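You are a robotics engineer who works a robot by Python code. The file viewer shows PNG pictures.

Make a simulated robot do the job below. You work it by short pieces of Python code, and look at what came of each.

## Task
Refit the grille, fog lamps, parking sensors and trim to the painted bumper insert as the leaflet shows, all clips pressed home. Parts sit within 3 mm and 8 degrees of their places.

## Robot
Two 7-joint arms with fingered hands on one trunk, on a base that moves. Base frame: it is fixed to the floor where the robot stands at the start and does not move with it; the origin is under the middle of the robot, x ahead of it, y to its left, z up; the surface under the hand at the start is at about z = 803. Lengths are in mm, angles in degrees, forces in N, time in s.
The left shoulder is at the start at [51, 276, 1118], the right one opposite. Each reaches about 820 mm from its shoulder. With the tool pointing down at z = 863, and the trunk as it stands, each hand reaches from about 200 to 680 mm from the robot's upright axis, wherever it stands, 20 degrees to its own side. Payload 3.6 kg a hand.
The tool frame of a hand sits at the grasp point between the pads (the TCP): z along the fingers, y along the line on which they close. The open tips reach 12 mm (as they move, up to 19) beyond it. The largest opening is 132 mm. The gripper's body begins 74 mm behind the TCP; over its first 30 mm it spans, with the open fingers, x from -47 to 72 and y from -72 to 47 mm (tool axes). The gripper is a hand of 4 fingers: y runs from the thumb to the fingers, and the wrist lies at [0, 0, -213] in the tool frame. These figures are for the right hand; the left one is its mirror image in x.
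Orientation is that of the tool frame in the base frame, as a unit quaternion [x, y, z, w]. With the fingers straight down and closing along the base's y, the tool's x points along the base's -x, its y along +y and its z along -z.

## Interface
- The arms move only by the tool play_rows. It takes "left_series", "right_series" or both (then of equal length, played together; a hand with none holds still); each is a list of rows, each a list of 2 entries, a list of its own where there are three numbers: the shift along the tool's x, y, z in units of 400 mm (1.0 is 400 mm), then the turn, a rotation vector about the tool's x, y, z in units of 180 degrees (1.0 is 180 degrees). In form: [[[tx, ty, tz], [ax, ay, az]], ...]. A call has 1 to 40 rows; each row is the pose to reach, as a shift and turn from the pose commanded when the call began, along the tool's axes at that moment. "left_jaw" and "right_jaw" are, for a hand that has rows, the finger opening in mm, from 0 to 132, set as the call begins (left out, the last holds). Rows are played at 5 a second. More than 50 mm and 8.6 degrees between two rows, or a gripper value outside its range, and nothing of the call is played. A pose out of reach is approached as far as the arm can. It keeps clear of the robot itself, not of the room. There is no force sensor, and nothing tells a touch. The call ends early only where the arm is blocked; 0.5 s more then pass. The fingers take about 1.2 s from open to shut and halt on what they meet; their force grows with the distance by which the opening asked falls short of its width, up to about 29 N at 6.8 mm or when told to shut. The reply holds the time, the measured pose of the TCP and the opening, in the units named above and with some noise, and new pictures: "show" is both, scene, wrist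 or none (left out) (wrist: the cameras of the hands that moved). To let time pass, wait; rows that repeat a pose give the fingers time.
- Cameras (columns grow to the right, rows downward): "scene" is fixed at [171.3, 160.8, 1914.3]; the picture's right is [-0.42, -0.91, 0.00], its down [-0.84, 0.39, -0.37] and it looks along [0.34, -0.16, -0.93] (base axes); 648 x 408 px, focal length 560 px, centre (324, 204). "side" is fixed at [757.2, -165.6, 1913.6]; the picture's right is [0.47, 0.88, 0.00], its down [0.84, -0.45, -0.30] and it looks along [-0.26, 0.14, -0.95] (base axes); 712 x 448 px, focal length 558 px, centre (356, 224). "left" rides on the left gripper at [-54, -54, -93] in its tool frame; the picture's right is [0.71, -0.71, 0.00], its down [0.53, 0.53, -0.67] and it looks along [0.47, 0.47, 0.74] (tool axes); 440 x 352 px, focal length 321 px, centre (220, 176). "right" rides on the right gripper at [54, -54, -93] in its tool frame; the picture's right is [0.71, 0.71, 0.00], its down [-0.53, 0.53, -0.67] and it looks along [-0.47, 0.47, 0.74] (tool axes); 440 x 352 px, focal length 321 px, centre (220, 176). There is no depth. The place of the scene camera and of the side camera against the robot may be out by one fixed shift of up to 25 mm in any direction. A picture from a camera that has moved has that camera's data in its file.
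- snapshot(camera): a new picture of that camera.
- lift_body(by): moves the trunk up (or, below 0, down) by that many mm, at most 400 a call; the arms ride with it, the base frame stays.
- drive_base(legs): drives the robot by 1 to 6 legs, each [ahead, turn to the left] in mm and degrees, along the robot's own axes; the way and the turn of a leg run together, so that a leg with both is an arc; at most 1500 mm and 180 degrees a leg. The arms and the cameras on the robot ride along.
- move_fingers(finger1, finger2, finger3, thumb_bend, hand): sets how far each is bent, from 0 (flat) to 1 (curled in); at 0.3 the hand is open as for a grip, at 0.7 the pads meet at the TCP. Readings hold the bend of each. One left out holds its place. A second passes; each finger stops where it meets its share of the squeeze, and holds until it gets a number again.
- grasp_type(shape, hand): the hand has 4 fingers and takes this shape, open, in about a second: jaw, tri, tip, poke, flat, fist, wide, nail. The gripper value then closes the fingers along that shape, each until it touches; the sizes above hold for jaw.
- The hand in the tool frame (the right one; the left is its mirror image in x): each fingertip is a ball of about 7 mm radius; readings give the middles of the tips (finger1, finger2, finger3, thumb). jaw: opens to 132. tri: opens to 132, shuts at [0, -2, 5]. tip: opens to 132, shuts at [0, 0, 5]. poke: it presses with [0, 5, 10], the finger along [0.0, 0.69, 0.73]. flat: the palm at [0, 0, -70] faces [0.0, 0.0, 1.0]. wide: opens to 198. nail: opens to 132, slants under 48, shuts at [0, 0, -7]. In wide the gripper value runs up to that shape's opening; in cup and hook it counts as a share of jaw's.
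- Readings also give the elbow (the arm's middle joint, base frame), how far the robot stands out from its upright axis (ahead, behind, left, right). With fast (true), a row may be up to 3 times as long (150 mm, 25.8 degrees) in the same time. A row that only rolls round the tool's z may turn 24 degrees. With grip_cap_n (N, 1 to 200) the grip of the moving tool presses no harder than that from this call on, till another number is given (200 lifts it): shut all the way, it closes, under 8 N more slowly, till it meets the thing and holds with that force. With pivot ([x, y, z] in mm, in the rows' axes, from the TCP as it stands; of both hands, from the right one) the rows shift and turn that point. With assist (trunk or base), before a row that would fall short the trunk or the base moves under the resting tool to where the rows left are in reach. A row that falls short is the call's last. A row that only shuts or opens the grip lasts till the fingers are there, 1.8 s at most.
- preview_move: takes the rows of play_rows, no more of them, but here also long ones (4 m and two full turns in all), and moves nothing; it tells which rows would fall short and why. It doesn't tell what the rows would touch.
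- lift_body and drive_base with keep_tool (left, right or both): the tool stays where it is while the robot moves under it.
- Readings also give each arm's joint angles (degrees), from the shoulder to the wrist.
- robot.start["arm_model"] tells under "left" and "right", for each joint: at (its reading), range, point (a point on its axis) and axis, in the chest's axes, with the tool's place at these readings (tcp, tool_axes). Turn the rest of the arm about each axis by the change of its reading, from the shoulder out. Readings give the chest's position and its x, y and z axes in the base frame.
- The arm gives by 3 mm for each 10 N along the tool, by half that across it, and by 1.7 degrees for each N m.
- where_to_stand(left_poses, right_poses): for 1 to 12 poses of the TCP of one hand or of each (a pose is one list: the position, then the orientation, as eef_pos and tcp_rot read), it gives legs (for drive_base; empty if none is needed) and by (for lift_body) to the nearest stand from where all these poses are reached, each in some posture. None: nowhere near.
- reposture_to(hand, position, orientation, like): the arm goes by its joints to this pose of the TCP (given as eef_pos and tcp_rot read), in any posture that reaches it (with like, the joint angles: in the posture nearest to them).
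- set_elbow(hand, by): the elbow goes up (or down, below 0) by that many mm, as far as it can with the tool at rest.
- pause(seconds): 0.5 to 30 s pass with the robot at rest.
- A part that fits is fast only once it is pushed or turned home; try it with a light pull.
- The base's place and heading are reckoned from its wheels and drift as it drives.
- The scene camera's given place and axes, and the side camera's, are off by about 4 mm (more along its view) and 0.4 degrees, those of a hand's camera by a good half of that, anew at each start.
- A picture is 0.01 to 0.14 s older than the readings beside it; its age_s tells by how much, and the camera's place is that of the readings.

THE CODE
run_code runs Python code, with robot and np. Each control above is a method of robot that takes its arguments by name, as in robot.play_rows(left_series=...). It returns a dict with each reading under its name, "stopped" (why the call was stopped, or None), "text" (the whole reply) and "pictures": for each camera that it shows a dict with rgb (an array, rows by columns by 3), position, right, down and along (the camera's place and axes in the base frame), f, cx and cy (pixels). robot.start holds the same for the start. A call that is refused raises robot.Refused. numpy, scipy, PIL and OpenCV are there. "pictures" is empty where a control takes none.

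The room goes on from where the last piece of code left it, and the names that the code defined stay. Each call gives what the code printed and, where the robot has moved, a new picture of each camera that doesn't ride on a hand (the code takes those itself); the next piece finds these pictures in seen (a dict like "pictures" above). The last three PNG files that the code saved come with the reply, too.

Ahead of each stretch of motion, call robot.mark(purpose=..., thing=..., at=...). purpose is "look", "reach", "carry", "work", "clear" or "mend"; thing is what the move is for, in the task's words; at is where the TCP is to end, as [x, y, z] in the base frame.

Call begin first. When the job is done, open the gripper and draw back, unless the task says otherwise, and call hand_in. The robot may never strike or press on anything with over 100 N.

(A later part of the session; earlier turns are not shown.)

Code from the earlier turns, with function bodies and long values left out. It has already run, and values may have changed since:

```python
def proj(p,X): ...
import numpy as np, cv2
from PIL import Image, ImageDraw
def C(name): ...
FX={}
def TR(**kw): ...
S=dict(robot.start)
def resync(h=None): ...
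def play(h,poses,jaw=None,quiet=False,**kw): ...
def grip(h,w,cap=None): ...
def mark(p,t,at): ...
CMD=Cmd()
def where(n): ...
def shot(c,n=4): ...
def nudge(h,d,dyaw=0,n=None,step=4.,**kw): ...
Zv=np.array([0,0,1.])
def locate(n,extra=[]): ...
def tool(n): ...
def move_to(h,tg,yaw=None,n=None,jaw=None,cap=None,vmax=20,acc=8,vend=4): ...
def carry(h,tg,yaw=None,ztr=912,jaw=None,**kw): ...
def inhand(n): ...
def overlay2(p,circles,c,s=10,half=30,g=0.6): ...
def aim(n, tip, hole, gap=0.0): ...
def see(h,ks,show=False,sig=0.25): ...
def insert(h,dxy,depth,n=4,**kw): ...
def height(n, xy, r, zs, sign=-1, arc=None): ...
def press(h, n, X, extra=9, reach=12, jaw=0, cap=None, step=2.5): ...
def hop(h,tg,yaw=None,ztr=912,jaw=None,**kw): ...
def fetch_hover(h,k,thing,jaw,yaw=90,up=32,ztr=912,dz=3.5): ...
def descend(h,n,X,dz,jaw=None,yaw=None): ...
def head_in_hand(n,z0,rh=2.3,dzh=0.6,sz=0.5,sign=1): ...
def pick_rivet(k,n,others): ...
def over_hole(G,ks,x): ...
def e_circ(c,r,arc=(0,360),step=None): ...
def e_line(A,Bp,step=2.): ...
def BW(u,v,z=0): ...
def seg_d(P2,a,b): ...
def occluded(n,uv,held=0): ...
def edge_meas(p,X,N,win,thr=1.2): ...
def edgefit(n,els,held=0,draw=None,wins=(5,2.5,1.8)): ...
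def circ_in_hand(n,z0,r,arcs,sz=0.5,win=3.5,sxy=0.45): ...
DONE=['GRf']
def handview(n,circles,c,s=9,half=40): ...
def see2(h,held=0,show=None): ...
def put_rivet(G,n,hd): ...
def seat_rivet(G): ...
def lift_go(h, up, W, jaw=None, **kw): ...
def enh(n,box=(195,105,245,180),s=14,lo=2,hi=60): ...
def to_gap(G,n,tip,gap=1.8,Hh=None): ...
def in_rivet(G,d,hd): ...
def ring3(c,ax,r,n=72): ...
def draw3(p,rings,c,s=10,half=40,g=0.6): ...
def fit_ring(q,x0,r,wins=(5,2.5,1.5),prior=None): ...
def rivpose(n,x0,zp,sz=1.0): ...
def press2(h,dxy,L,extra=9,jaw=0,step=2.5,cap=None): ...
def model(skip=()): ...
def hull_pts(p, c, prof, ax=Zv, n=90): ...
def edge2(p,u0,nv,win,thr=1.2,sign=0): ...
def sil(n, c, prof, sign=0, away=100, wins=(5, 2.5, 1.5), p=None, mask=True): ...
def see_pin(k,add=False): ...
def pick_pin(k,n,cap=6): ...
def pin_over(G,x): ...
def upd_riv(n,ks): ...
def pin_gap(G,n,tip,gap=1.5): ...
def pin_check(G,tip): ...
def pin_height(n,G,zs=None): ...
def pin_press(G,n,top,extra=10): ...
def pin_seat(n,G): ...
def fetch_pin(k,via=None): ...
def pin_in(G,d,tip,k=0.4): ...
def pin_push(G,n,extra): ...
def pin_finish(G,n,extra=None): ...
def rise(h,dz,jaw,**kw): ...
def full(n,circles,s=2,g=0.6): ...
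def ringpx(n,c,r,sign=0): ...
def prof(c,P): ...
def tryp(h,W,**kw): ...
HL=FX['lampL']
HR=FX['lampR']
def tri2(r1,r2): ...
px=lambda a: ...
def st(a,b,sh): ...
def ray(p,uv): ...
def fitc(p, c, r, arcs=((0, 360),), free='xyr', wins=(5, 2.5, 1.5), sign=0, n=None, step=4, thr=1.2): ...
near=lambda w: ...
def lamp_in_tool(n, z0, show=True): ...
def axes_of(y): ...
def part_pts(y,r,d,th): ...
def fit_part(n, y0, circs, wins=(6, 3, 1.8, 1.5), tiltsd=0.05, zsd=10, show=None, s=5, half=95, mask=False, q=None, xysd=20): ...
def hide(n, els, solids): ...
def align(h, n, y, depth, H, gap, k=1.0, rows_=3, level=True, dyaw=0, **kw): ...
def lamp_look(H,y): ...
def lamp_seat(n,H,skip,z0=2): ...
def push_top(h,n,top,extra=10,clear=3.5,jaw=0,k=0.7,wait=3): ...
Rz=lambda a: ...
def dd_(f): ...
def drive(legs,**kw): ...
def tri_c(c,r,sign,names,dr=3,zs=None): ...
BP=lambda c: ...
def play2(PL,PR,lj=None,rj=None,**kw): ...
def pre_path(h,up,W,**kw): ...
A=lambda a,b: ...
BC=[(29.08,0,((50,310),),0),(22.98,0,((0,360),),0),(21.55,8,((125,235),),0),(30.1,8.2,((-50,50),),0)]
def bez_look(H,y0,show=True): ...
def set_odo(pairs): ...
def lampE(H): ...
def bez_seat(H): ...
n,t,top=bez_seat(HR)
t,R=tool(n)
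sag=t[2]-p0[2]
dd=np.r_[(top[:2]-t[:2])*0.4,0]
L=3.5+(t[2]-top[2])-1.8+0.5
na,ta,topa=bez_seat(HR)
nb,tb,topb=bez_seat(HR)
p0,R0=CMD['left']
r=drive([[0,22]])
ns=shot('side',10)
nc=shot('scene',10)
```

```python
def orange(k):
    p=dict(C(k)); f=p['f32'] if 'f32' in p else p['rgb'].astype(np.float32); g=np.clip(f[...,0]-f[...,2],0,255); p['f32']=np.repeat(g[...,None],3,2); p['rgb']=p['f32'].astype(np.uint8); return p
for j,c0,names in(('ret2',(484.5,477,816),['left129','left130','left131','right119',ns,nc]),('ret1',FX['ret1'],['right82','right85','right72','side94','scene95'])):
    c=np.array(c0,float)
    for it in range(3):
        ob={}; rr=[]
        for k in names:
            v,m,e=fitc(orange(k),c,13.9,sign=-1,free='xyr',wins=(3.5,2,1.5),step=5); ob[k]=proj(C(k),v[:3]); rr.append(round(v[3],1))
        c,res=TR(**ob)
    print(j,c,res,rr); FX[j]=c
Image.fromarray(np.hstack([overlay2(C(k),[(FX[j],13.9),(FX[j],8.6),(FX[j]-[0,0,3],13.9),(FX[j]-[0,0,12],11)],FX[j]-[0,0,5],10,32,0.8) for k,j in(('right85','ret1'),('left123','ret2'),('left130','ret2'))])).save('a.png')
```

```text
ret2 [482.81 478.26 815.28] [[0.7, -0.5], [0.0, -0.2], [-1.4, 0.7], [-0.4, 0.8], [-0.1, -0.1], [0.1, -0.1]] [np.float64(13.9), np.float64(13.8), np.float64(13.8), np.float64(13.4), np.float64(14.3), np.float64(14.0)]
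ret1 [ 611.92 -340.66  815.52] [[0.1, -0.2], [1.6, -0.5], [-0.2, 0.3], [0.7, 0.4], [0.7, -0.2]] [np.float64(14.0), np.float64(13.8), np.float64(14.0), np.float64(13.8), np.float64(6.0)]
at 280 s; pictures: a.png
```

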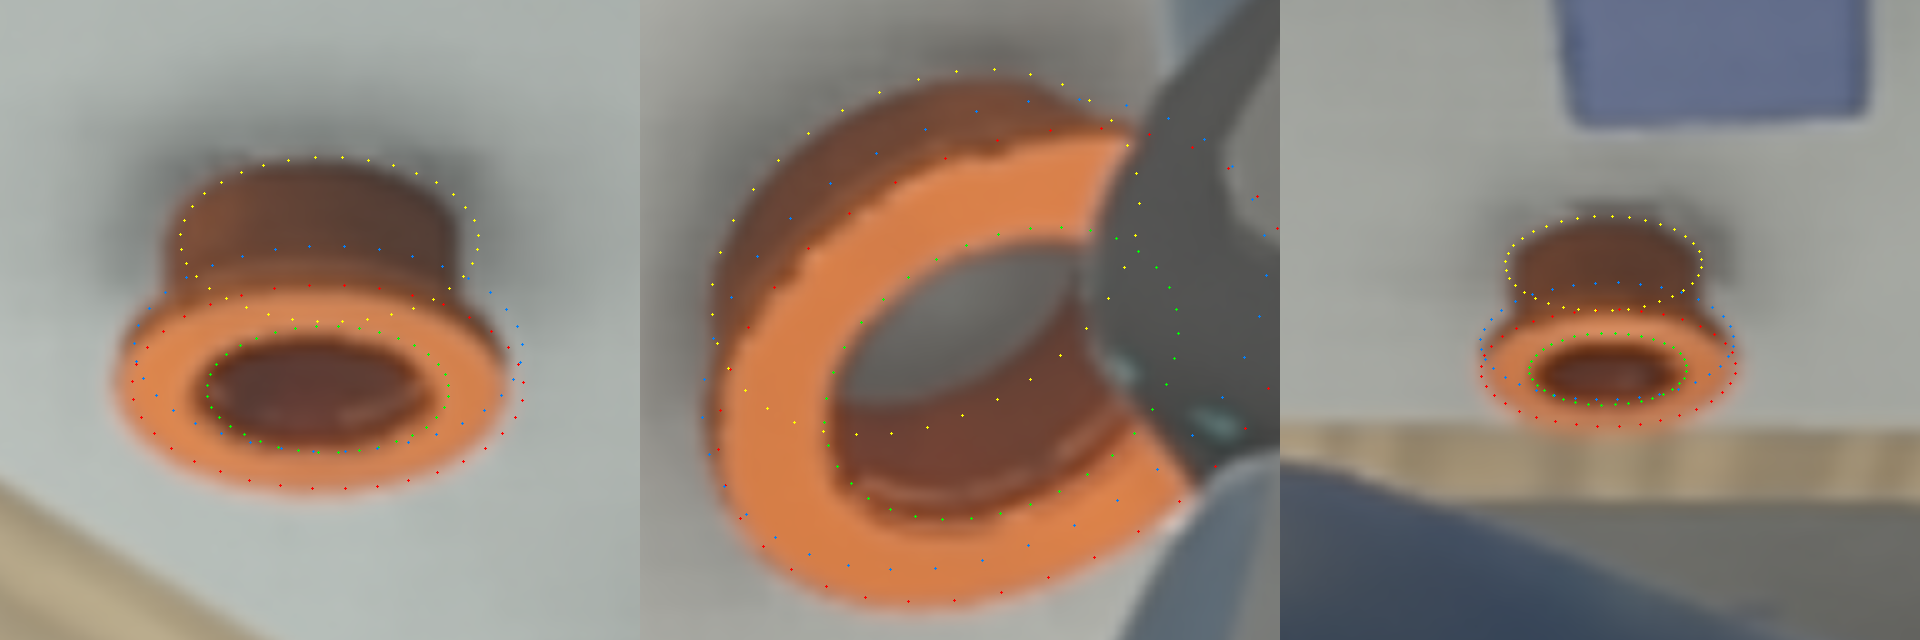

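```python
FX['ret1']=np.array([611.5,-341.0,815.5]); FX['ret2']=np.array([482.8,478.2,815.5])
XR,XL=FX['ret1'],FX['ret2']
PR=pre_path('right',[],[([XR[0],XR[1],905],110),([XR[0],XR[1],843],110)],rad=50,vmax=22)
PL=pre_path('left',[],[([530,160,918],65),([XL[0],XL[1],915],110),([XL[0],XL[1],843],110)],rad=45)
print(len(PL),len(PR))
play2(PL,PR,lj=42)
RC=[(13.9,0,((0,360),),-1),(8.6,0,((0,360),),1),(10.9,11.6,((-50,50),),0)]
def ret_fit(h,y0,mask=True,circs=None,wins=(6,3,1.8,1.5),**kw):
    n=shot(h,8); return (n,)+fit_part(n,y0,circs or RC,wins=wins,s=6,half=70,mask=mask,**kw)
Y={}; N={}; ims=[]
for h,X in(('left',XL),('right',XR)):
    n=shot(h,8); t,R=where(n); y,im=fit_part(n,R.T@(X-t),RC,wins=(8,4,1.8,1.5),s=6,half=70,mask=True,tiltsd=0.01,zsd=1); print(t+R@y[:3]-X); Y[h]=y; N[h]=n; ims.append(im)
Image.fromarray(np.hstack(ims)).save('a.png')
```

```text
21 13
left 284.4 [480.8 477.6 842.9] err [-2.  -0.6 -0.1] 42.4 None
right 284.4 [ 611.3 -342.4  842.2] err [-0.2 -1.4 -0.8] 41.6 None
left144 tool [481.21 477.98 843.34] d [-1.59 -0.22  0.34] drot [-0.11 -0.06  0.  ]
part [-0.84  0.08 28.17] tilt [-0.4 -0.4] sd [0.18 0.19 0.45] [0.4 0.5] res [(41, 0.52), (56, 0.16), (17, -0.19)]
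[-0.8   0.09 -0.33]
right145 tool [ 611.35 -342.44  842.38] d [-0.15 -1.44 -0.62] drot [-0.15  0.08 -0.08]
part [-2.59  1.08 27.47] tilt [ 0.3 -0.3] sd [0.25 0.26 0.61] [0.5 0.4] res [(33, 0.23), (52, 0.11), (17, -0.53)]
[ 1.88  0.39 -0.6 ]
at 284 s; pictures: scene, side, a.png
```

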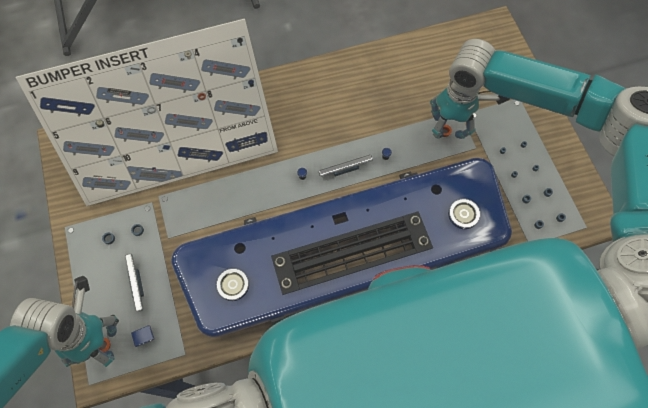

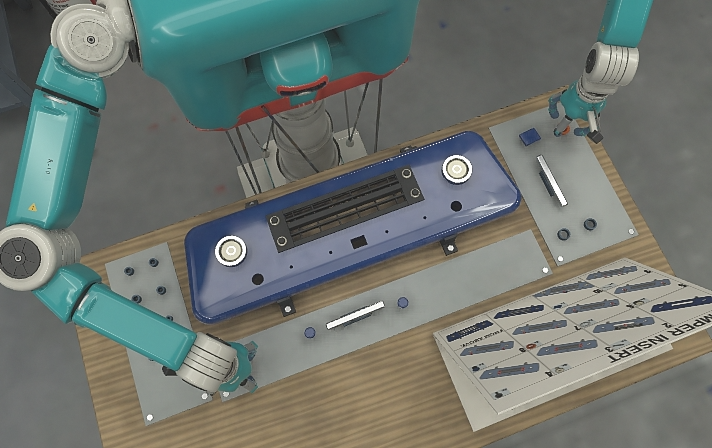

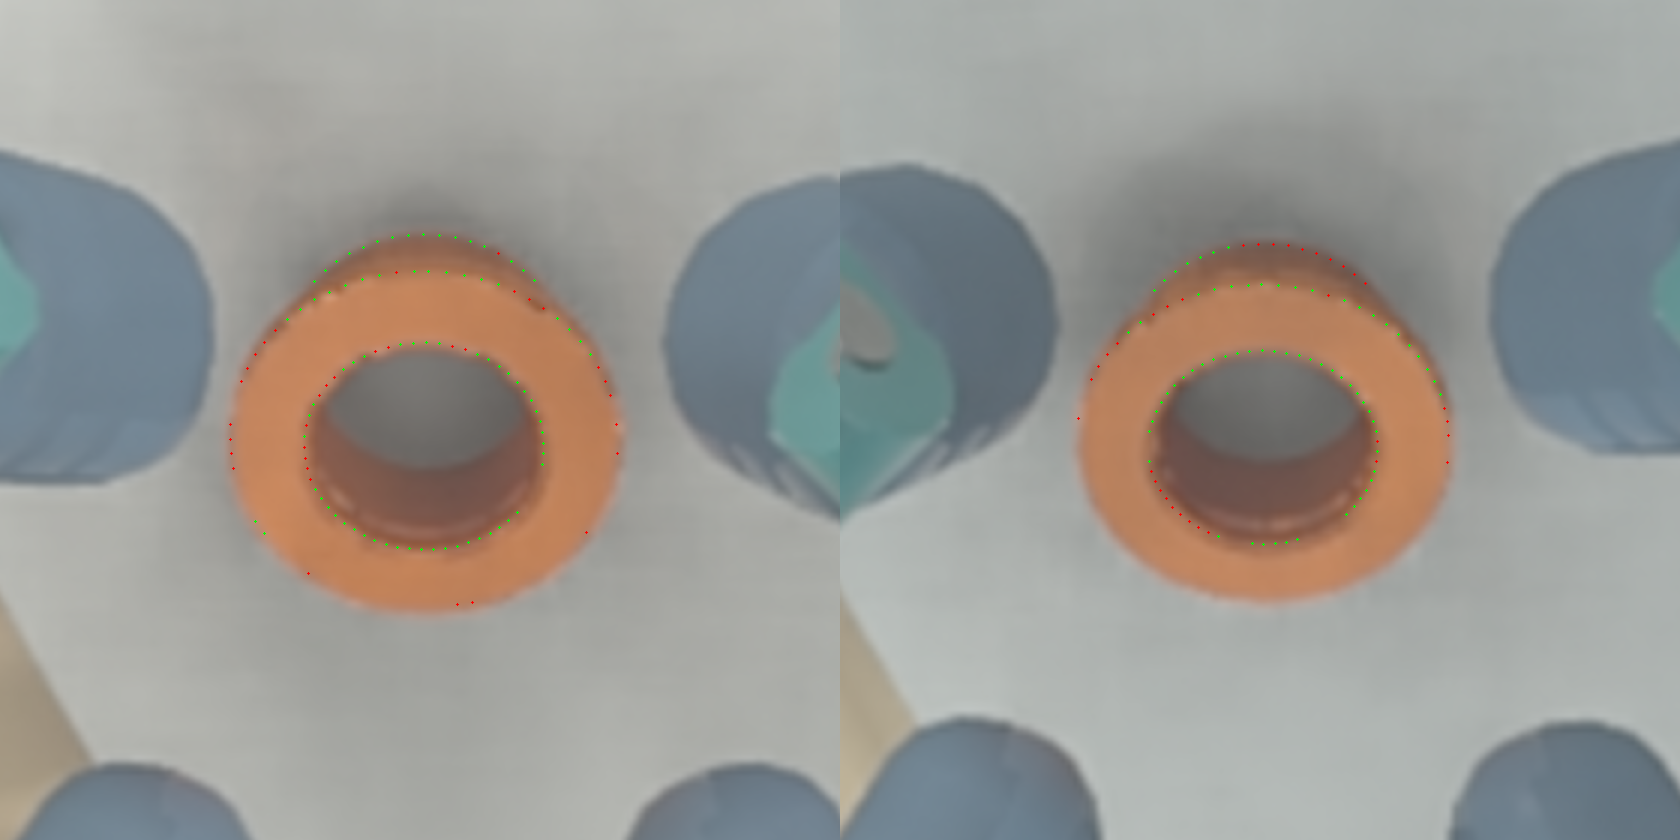

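```python
def orq(n):
    p=dict(inhand(n)); f=p['f32']; g=np.clip(f[...,0]-f[...,2]+40,0,255); p['f32']=np.repeat(g[...,None],3,2); p['rgb']=p['f32'].astype(np.uint8); return p
RC=[(14.0,0,((0,360),),-1),(8.6,0,((0,360),),1)]
for h,X in(('left',XL),('right',XR)):
    n=N[h]; t,R=tool(n); y0=R.T@(np.r_[X[:2],815.3]-t); y0[:2]=Y[h][:2]
    y,im=fit_part(n,y0,RC,wins=(4,1.8,1.5),s=6,half=70,tiltsd=0.005,zsd=0.3,q=orq(n)); print(t+R@y[:3]-X); Y[h]=y
def both_down(D,fr=(0.12,0.35,0.62,0.85,1),**kw):
    P={}
    for h,d in D.items():
        p0,R0=CMD[h]; P[h]=[(p0+np.r_[np.array(d[:2])*min(1,f*3+0.4),d[2]*f],R0) for f in fr]
    return play2(P['left'],P['right'],**kw)
D={}
for h in Y:
    t,R=tool(N[h]); D[h]=R@(Y[h][:3]-[0,0,4.3]); print(D[h])
both_down(D)
ims=[]
for h,X in(('left',XL),('right',XR)):
    n=shot(h,8); t,R=where(n); y0=np.array([0,0,t[2]-815.3])
    y,im=fit_part(n,y0,RC,wins=(6,3,1.8,1.5),s=6,half=70,tiltsd=0.005,zsd=1,q=orq(n),mask=True); print(t+R@y[:3]-X); Y[h]=y; N[h]=n
    ims.append(handview(n,[(y[:3]+d_*Zv,r_) for r_,d_ in[(14,0),(8.6,0),(14,2),(10.9,11.6)]],y[:3]+3*Zv,6,70))
Image.fromarray(np.hstack(ims)).save('a.png')
```

```text
part [-0.65  0.14 27.91] tilt [0.  0.1] sd [0.11 0.12 0.24] [0.3 0.3] res [(72, -0.17), (60, 0.19)]
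[-1.    0.08 -0.08]
part [-2.49  1.17 27.15] tilt [0. 0.] sd [0.13 0.13 0.24] [0.3 0.3] res [(72, -0.02), (60, 0.11)]
[ 1.75  0.43 -0.27]
[  0.58   0.31 -23.61]
[  1.91   1.88 -22.86]
left 285.9 [481.1 478.8 818.2] err [-2.3  0.3 -1.2] 42.4 None
right 285.9 [ 612.6 -342.3  818.3] err [-0.8 -3.2 -1.8] 41.6 None
left146 tool [481.49 477.86 818.97] d [-1.89 -0.65 -0.41] drot [-0.1  -0.08 -0.03]
part [-0.82  0.24  3.75] tilt [ 0.  -0.1] sd [0.16 0.16 0.29] [0.3 0.3] res [(74, 0.0), (58, 0.07)]
[-0.62  0.15 -0.28]
right147 tool [ 612.34 -341.2   818.32] d [-1.07 -2.08 -1.82] drot [-0.17  0.08 -0.09]
part [-0.3  -0.01  3.12] tilt [-0.  0.] sd [0.17 0.16 0.28] [0.3 0.3] res [(73, -0.01), (60, 0.21)]
[ 1.12 -0.11 -0.29]
at 286 s; pictures: scene, side, a.png
```

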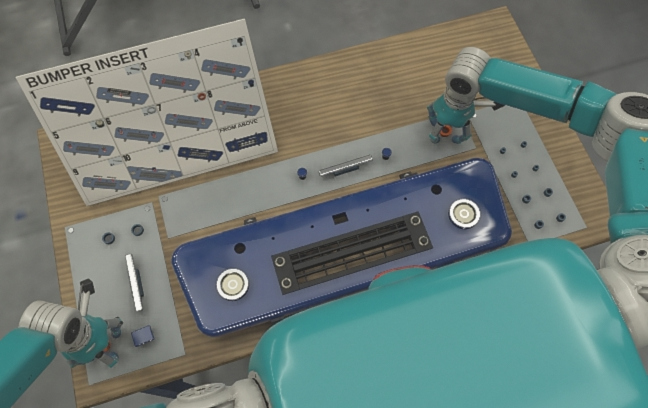

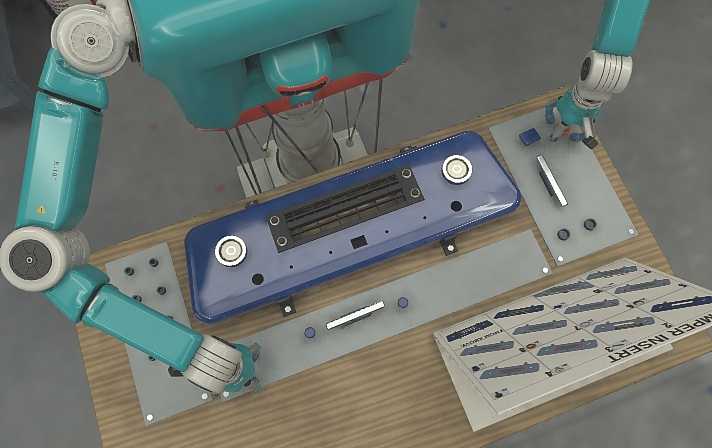

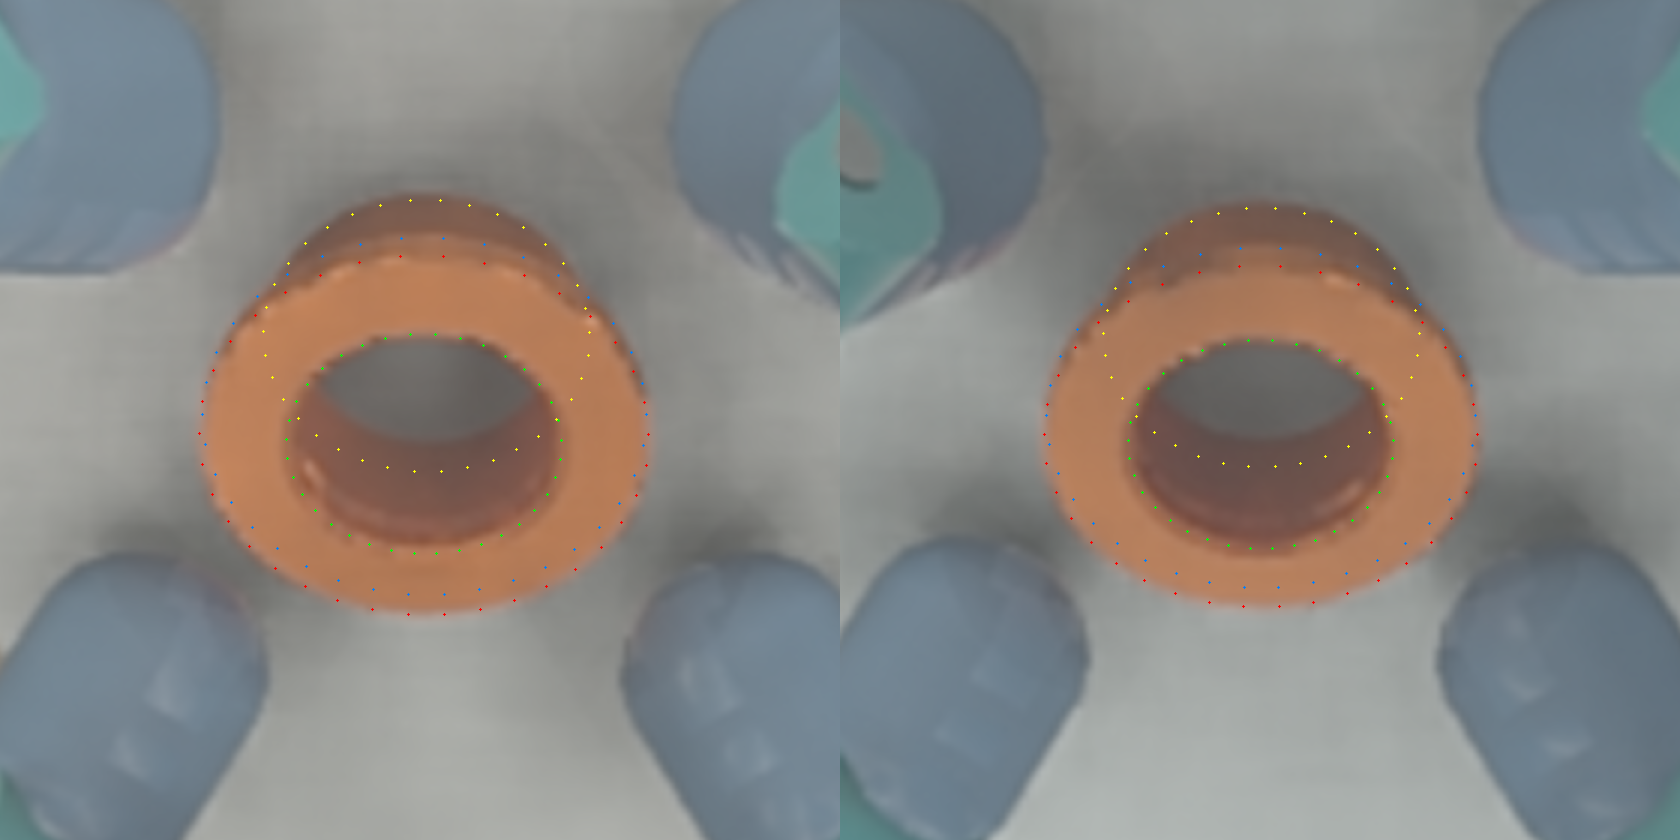

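```python
pl,pr=CMD['left'],CMD['right']
nudge('right',[0,0,0.7],n=1,quiet=True)
play2([CMD['left']],[CMD['right']],lj=0,rj=0,grip_cap_n=5)
ims=[]
for h in('left','right'):
    print(S[h+'_fingertips']); n=shot(h,8); t,R=where(n)
    y,im=fit_part(n,Y[h],RC,wins=(6,3,1.8,1.5),s=6,half=70,tiltsd=0.05,zsd=3,q=orq(n),mask=True); Y[h]=y; N[h]=n
    ims.append(handview(n,[(y[:3]+d_*axes_of(y)[2],r_) for r_,d_ in[(14,0),(8.6,0),(14,2.5),(10.9,12.3)]],y[:3]+3*Zv,6,70))
Image.fromarray(np.hstack(ims)).save('a.png')
```

```text
left 287.6 [481.3 478.8 818.5] err [-2.1  0.3 -0.9] 24.0 None
right 287.6 [ 612.2 -341.2  819.4] err [-1.2 -2.1 -1.4] 26.1 None
[[-16.9, -0.6, 6.3], [-0.5, 17.6, 5.1], [18.9, -0.7, 5.2], [0.3, -18.8, 5.0]]
left148 tool [481.7  477.83 819.24] d [-1.68 -0.68 -0.15] drot [-0.09 -0.15 -0.05]
part [ 1.05 -0.68  3.75] tilt [0.8 0.6] sd [0.3  0.29 0.55] [1. 1.] res [(23, -0.0), (48, -0.04)]
[[18.6, -0.2, 5.2], [-0.2, 17.4, 4.6], [-18.6, -0.8, 4.8], [0.4, -19.7, 5.0]]
right149 tool [ 612.44 -341.23  819.29] d [-0.97 -2.11 -1.55] drot [-0.15  0.07 -0.07]
part [-0.46 -0.86  3.8 ] tilt [-0.2  1. ] sd [0.32 0.29 0.56] [1.  0.9] res [(25, -0.01), (45, 0.24)]
at 288 s; pictures: scene, side, a.png
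```

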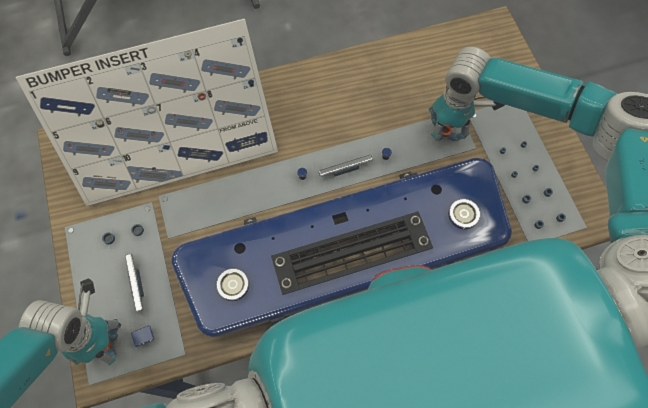

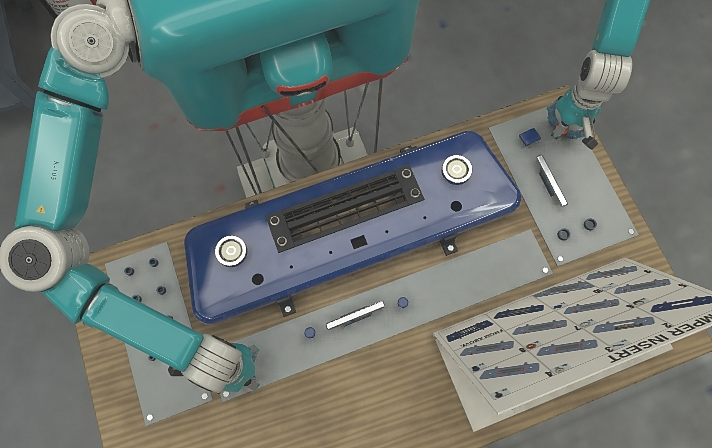

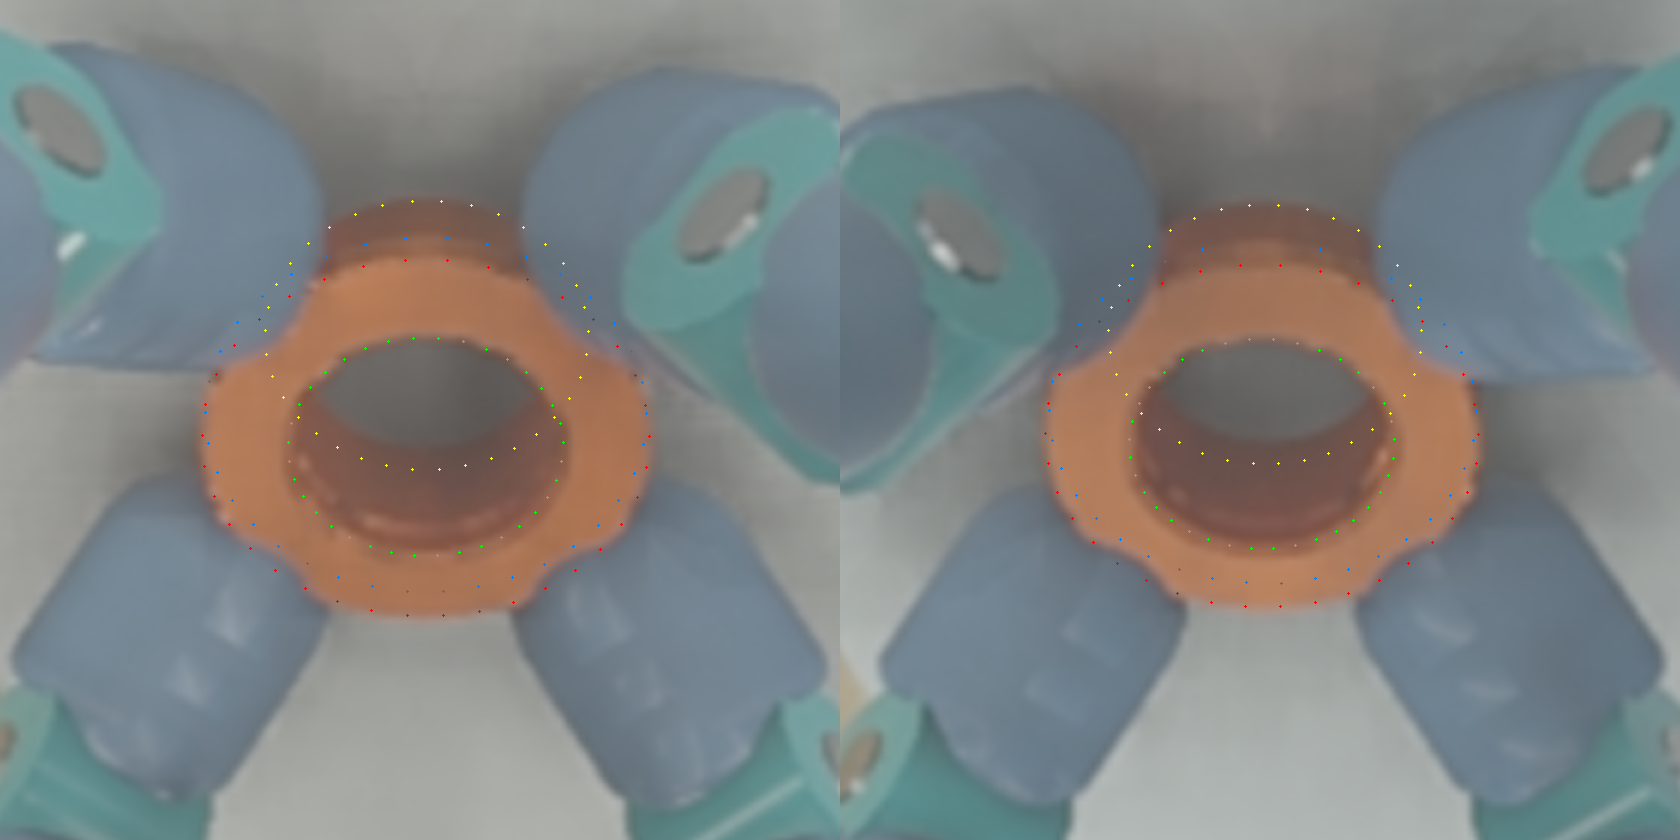

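```python
HS={'left':FX['senL'],'right':FX['senR']}; YS={'left':200,'right':150}
mark('carry','sensor retainer',HS['right']+[0,0,12])
P={}
for h in HS:
    p0=CMD[h][0]; H=HS[h]
    P[h]=pre_path(h,[5,16],[([p0[0],p0[1],908],120 if h=='left' else 110),([H[0],H[1],908],YS[h]),([H[0],H[1],892],YS[h])],rad=32,vmax=42 if h=='left' else 28)
print(len(P['left']),len(P['right']))
play2(P['left'],P['right'])
LAMPS=lampE(HL)+lampE(HR)
RET=[(14,0),(14,2.5),(10.9,12.4)]
def held_look(h,H,prof,depth,fit=True,skip=(),circs=None,qf=None,extra=()):
    n=shot(h,10); y=Y[h]; print(h,S[h+'_fingertips'])
    if fit:
        y1,_=fit_part(n,y,circs or RC,wins=(4,2.5,1.8,1.5),s=1,half=10,tiltsd=0.03,zsd=1.5,q=(qf or orq)(n),mask=True)
    else: y1=y
    sol=[(y1[:3]+d_*axes_of(y1)[2],r_) for r_,d_ in prof]
    im=edgefit(n,hide(n,model(DONE+list(skip))+LAMPS+list(extra),sol),0); t,R=where(n)
    d=aim(n,y1[:3]+depth*axes_of(y1)[2],H,0); N[h]=n
    Ht=R.T@(H-t)
    im1=handview(n,sol+[(Ht,11.25)],y1[:3]+8*Zv,7,63)[:880,:880]
    return y1,d,np.hstack([im1,im])
ims=[]; DD={}
for h in HS:
    y1,DD[h],im=held_look(h,HS[h],RET,12.5); ims.append(im); Y[h]=0.5*(Y[h]+y1)
Image.fromarray(ims[0]).save('a.png'); Image.fromarray(ims[1]).save('b.png')
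```

```text
18 14
left 291.7 [533.  170.  892.6] err [-1.8  0.2  0.6] 22.4 None
right 291.7 [ 480.4 -237.   890.9] err [-0.7 -0.4 -1.1] 25.0 None
left [[-15.2, 0.4, 5.5], [0.5, 14.6, 3.7], [15.4, -0.1, 4.5], [-0.1, -17.4, 3.8]]
part [ 1.2  -0.83  3.8 ] tilt [0.8 0.5] sd [0.45 0.42 0.8 ] [1.3 1.3] res [(11, 0.02), (7, 0.03)]
edgefit left150 pn [ 0.88  0.35 -0.19 -0.05 -0.04 -0.1 ] sd [0.24 0.18 0.23] n 171 good 119 rms 0.25
left150 tool [533.3  169.18 892.28] d [-1.45 -0.69  0.28] drot [ 0.    0.02 -0.22]
aim [  0.32   1.73 -15.9 ]
right [[18.6, -0.2, 5.2], [-0.2, 17.4, 4.6], [-17.7, -0.5, 4.7], [-0.1, -19.1, 5.3]]
part [-1.01 -0.01  5.21] tilt [ 0.5 -0.3] sd [0.34 0.33 0.61] [0.9 0.9] res [(24, -0.15), (50, 0.08)]
edgefit right151 pn [-0.09 -1.53  1.21 -0.07  0.04 -0.06] sd [0.25 0.19 0.23] n 152 good 90 rms 0.28
right151 tool [ 480.17 -239.43  891.3 ] d [-0.85 -2.83 -0.7 ] drot [-0.14  0.16 -0.23]
aim [  0.37   2.13 -13.51]
at 292 s; pictures: scene, side, a.png, b.png
```

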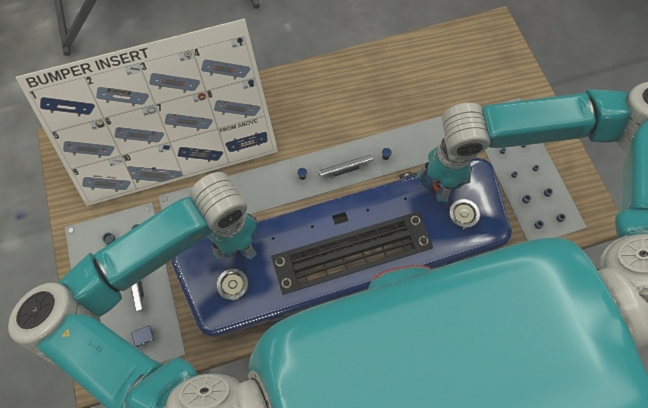

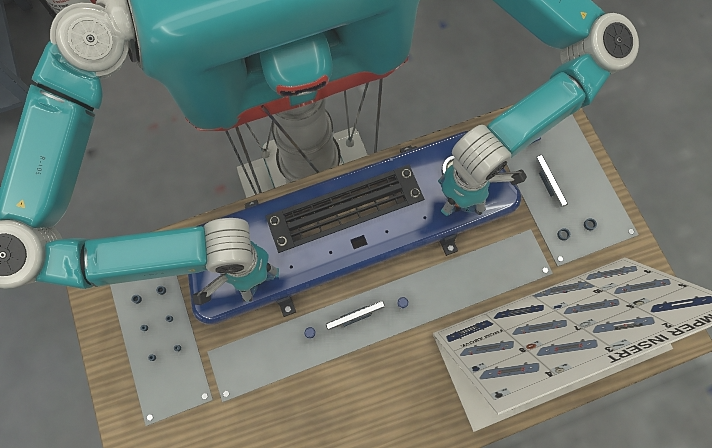

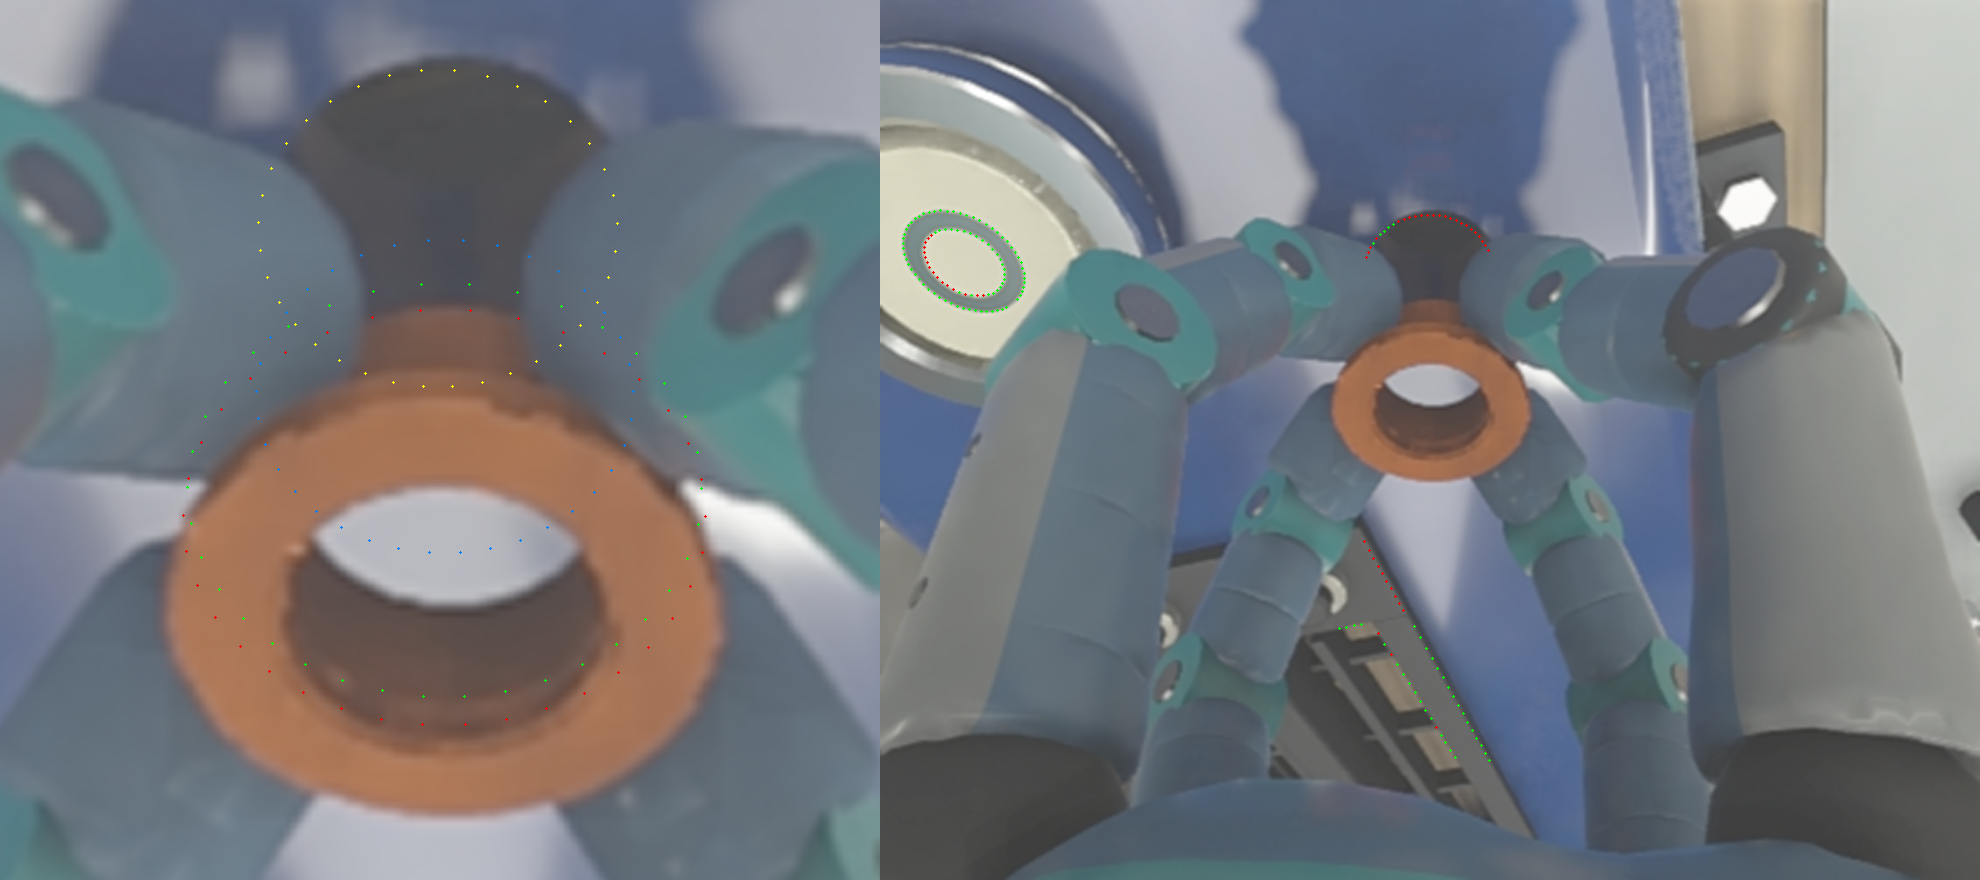

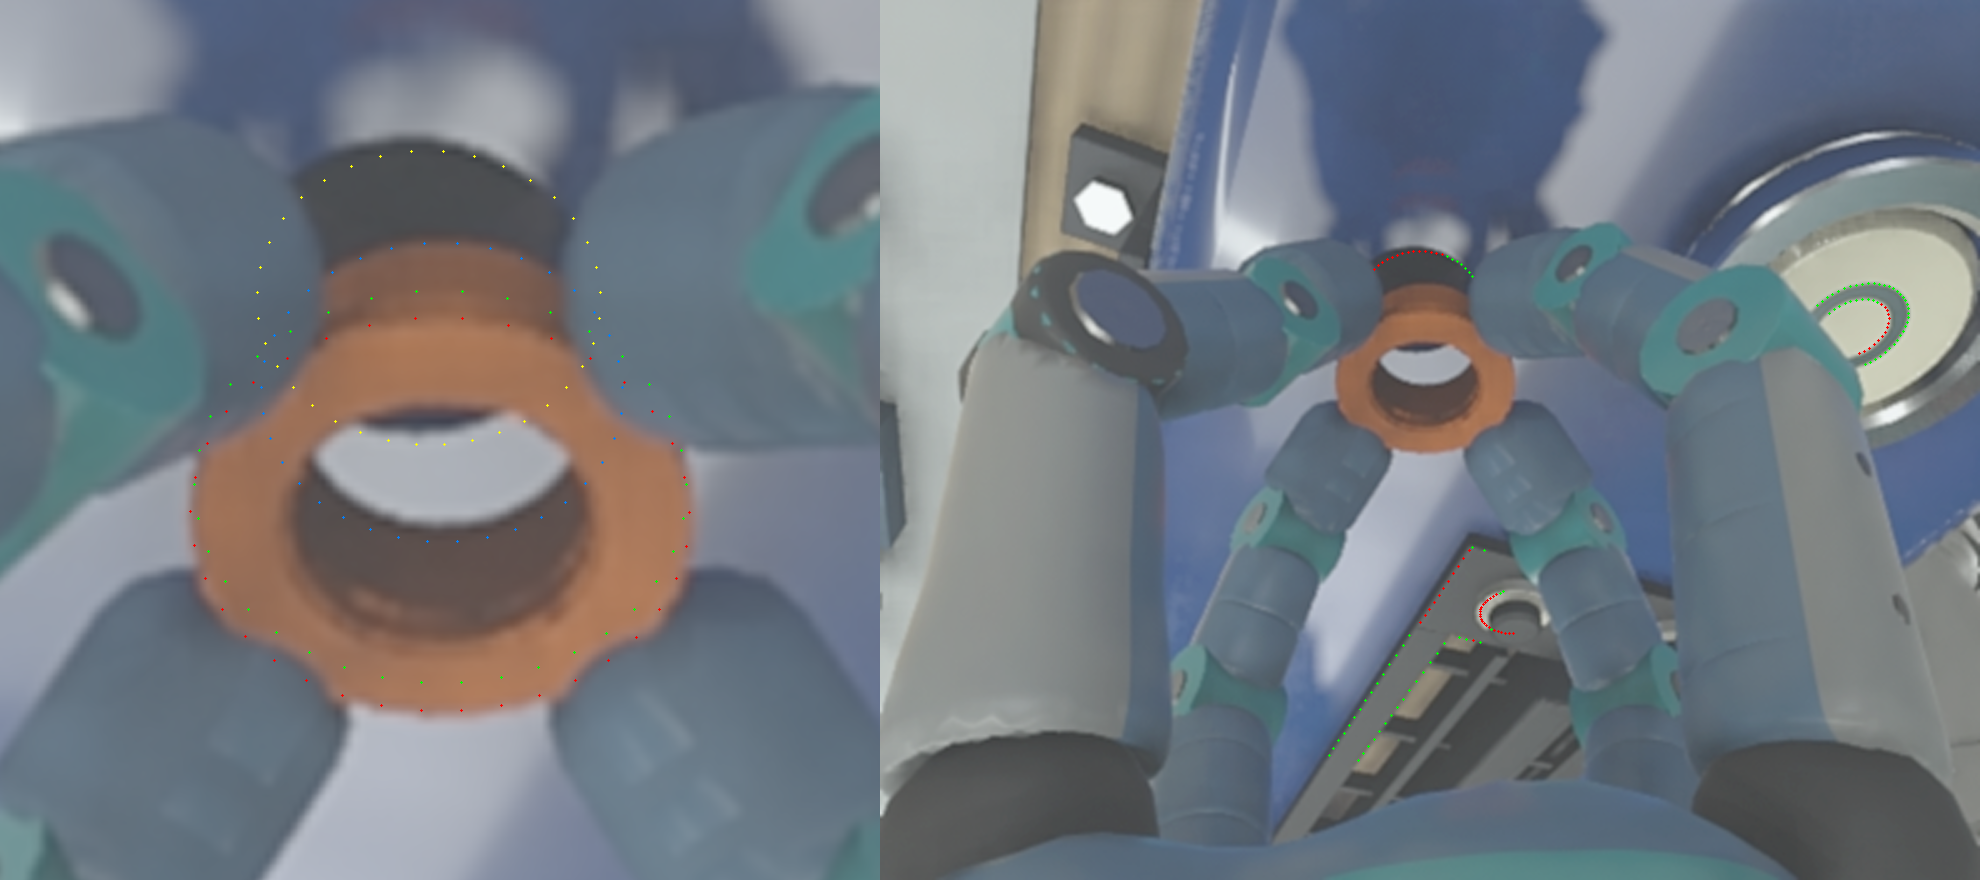

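```python
RC3=[(14.0,0,((0,360),),-1),(8.6,0,((0,360),),1),(10.95,12.3,((-25,25),),-1)]
def hole_direct(n,H,r,arc=38,z=None):
    p=C(n); v=p['position']-H; a0=np.degrees(np.arctan2(v[1],v[0]))
    v,m,e=fitc(p,H,r,((a0-arc,a0+arc),),'xy',(4,2,1.5),step=3); return v[:3],m,e
ims=[]
for h,y0 in(('left',[1.2,-0.8,-2.2,0,0]),('right',Y['right'])):
    n=N[h]; y,im=fit_part(n,y0,RC3 if h=='right' else [(14.0,0,((30,330),),-1)]+RC3[1:],wins=(6,3,1.8,1.5),s=6,half=70,tiltsd=0.05,zsd=3,q=orq(n),mask=(h=='right')); ims.append(im); Y[h]=y
    sol=[(y[:3]+d_*axes_of(y)[2],r_) for r_,d_ in RET]
    edgefit(n,hide(n,model(DONE),sol),0); where(n); Hd,m,e=hole_direct(n,HS[h],11.25); print('hole',Hd-HS[h],m,e)
    aim(n,y[:3]+12.5*axes_of(y)[2],Hd,0); print('lean',np.degrees(tool(n)[1]@axes_of(y)[2])[:2])
Image.fromarray(np.hstack(ims)).save('a.png')
```

```text
part [ 0.98 -0.8  -3.76] tilt [ 0.2 -0.5] sd [0.18 0.2  0.34] [0.6 0.6] res [(62, -0.07), (56, 0.14), (9, -0.17)]
edgefit left150 pn [-0.41 -0.37 -0.48  0.05 -0.01  0.11] sd [0.19 0.17 0.33] n 73 good 66 rms 0.25
left150 tool [532.21 168.5  891.89] d [-2.54 -1.36 -0.11] drot [ 0.1   0.05 -0.01]
hole [ 0.1  -0.01  0.  ] 26 0.1
aim [  1.44   2.   -23.07]
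lean [0.51 0.04]
part [-0.81 -0.15  4.92] tilt [ 0.8 -0.9] sd [0.23 0.22 0.44] [0.9 0.9] res [(24, -0.21), (50, 0.04), (9, -0.0)]
edgefit right151 pn [-0.64 -0.42 -0.53 -0.06  0.01 -0.  ] sd [0.31 0.33 0.46] n 93 good 43 rms 0.23
right151 tool [ 479.59 -238.33  889.57] d [-1.43 -1.73 -2.43] drot [-0.13  0.14 -0.17]
hole [ 1.05 -0.45  0.  ] 26 0.02
aim [  1.89   0.94 -12.06]
lean [ 0.28 -1.27]
at 292 s; pictures: a.png
```

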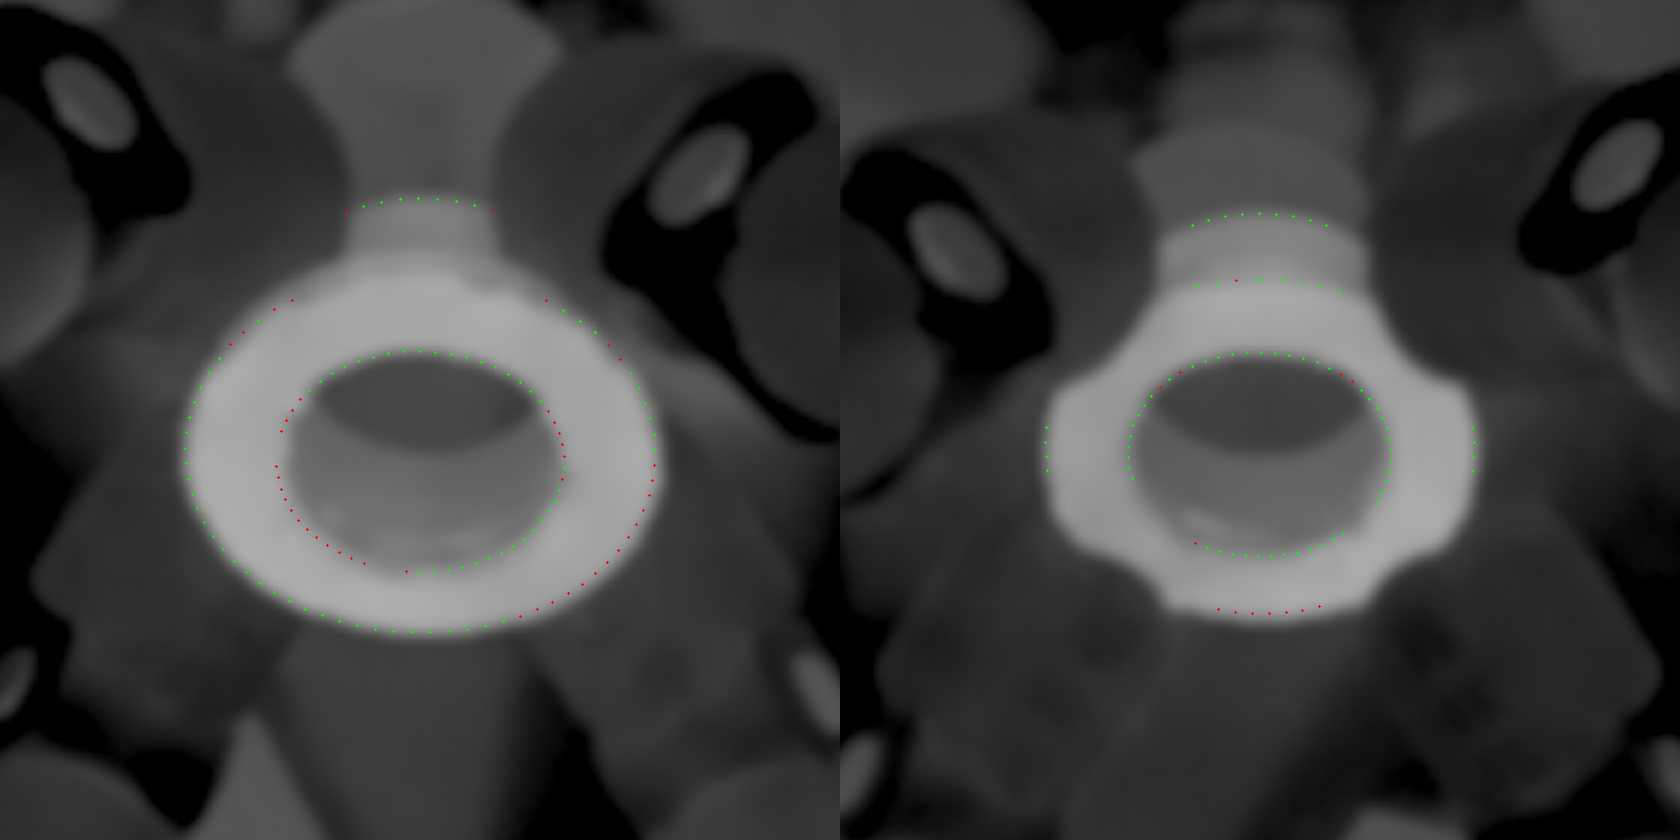

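```python
both_down({'left':np.array([1.45,1.55,-18.4]),'right':np.array([1.6,0.8,-9.6])},fr=(0.2,0.55,0.85,1))
def ret_look(h,z_fit=True):
    n=shot(h,10); N[h]=n; print(h,S[h+'_fingertips']); up=Y[h][2]<0
    y,im0=fit_part(n,Y[h],[(14.0,0,((30,330),),-1)]+RC3[1:] if up else RC3,wins=(6,3,1.8,1.5),s=6,half=70,tiltsd=0.03,zsd=2,q=orq(n),mask=not up); Y[h]=y
    sol=[(y[:3]+d_*axes_of(y)[2],r_) for r_,d_ in RET]
    im=edgefit(n,hide(n,model(DONE),sol),0); t,R=where(n); Hd,m,e=hole_direct(n,HS[h],11.25,30); print('hole',Hd-HS[h],m,e)
    d=aim(n,y[:3]+12.5*axes_of(y)[2],HS[h],0); d2=aim(n,y[:3]+12.5*axes_of(y)[2],Hd,0); Ht=R.T@(HS[h]-t)
    Image.fromarray(np.hstack([handview(n,sol+[(Ht,11.25)],[0,0,8],8,55),im])).save('a.png' if h=='left' else 'b.png'); return d,d2
for h in HS: DD[h]=ret_look(h)
```

```text
left 293.0 [534.1 171.2 872.1] err [-2.1 -0.2 -1.5] 22.4 None
right 293.0 [ 481.2 -236.5  880.1] err [-1.5 -0.7 -2.3] 25.0 None
left [[-15.2, 0.4, 5.5], [0.5, 14.6, 3.7], [15.4, -0.1, 4.5], [-0.1, -17.4, 3.8]]
part [ 0.65 -1.34 -4.84] tilt [ 0.1 -1.9] sd [0.15 0.15 0.26] [0.5 0.5] res [(62, -0.04), (60, 0.5), (8, -0.05)]
edgefit left152 pn [-0.66 -0.44  0.22 -0.01  0.02 -0.02] sd [0.26 0.19 0.34] n 50 good 33 rms 0.23
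left152 tool [533.56 170.45 872.83] d [-2.63 -0.96 -0.77] drot [ 0.02  0.04 -0.18]
hole [0.02 0.04 0.  ] 17 0.1
aim [-0.68 -0.56 -5.1 ]
aim [-0.66 -0.52 -5.1 ]
right [[18.6, -0.2, 5.2], [-0.2, 17.4, 4.6], [-17.7, -0.5, 4.7], [-0.1, -19.1, 5.3]]
part [-0.69 -0.4   4.45] tilt [ 1.  -0.7] sd [0.23 0.21 0.43] [0.7 0.7] res [(24, -0.51), (48, 0.05), (9, -0.0)]
edgefit right153 pn [-0.24 -0.2   0.06 -0.01  0.01 -0.  ] sd [0.28 0.28 0.35] n 75 good 30 rms 0.21
right153 tool [ 481.33 -236.68  880.63] d [-1.28 -0.89 -1.77] drot [-0.06  0.07 -0.25]
hole [1.15 0.67 0.  ] 20 0.05
aim [-1.   -0.02 -3.6 ]
aim [ 0.14  0.64 -3.6 ]
at 293 s; pictures: scene, side, a.png, b.png
```

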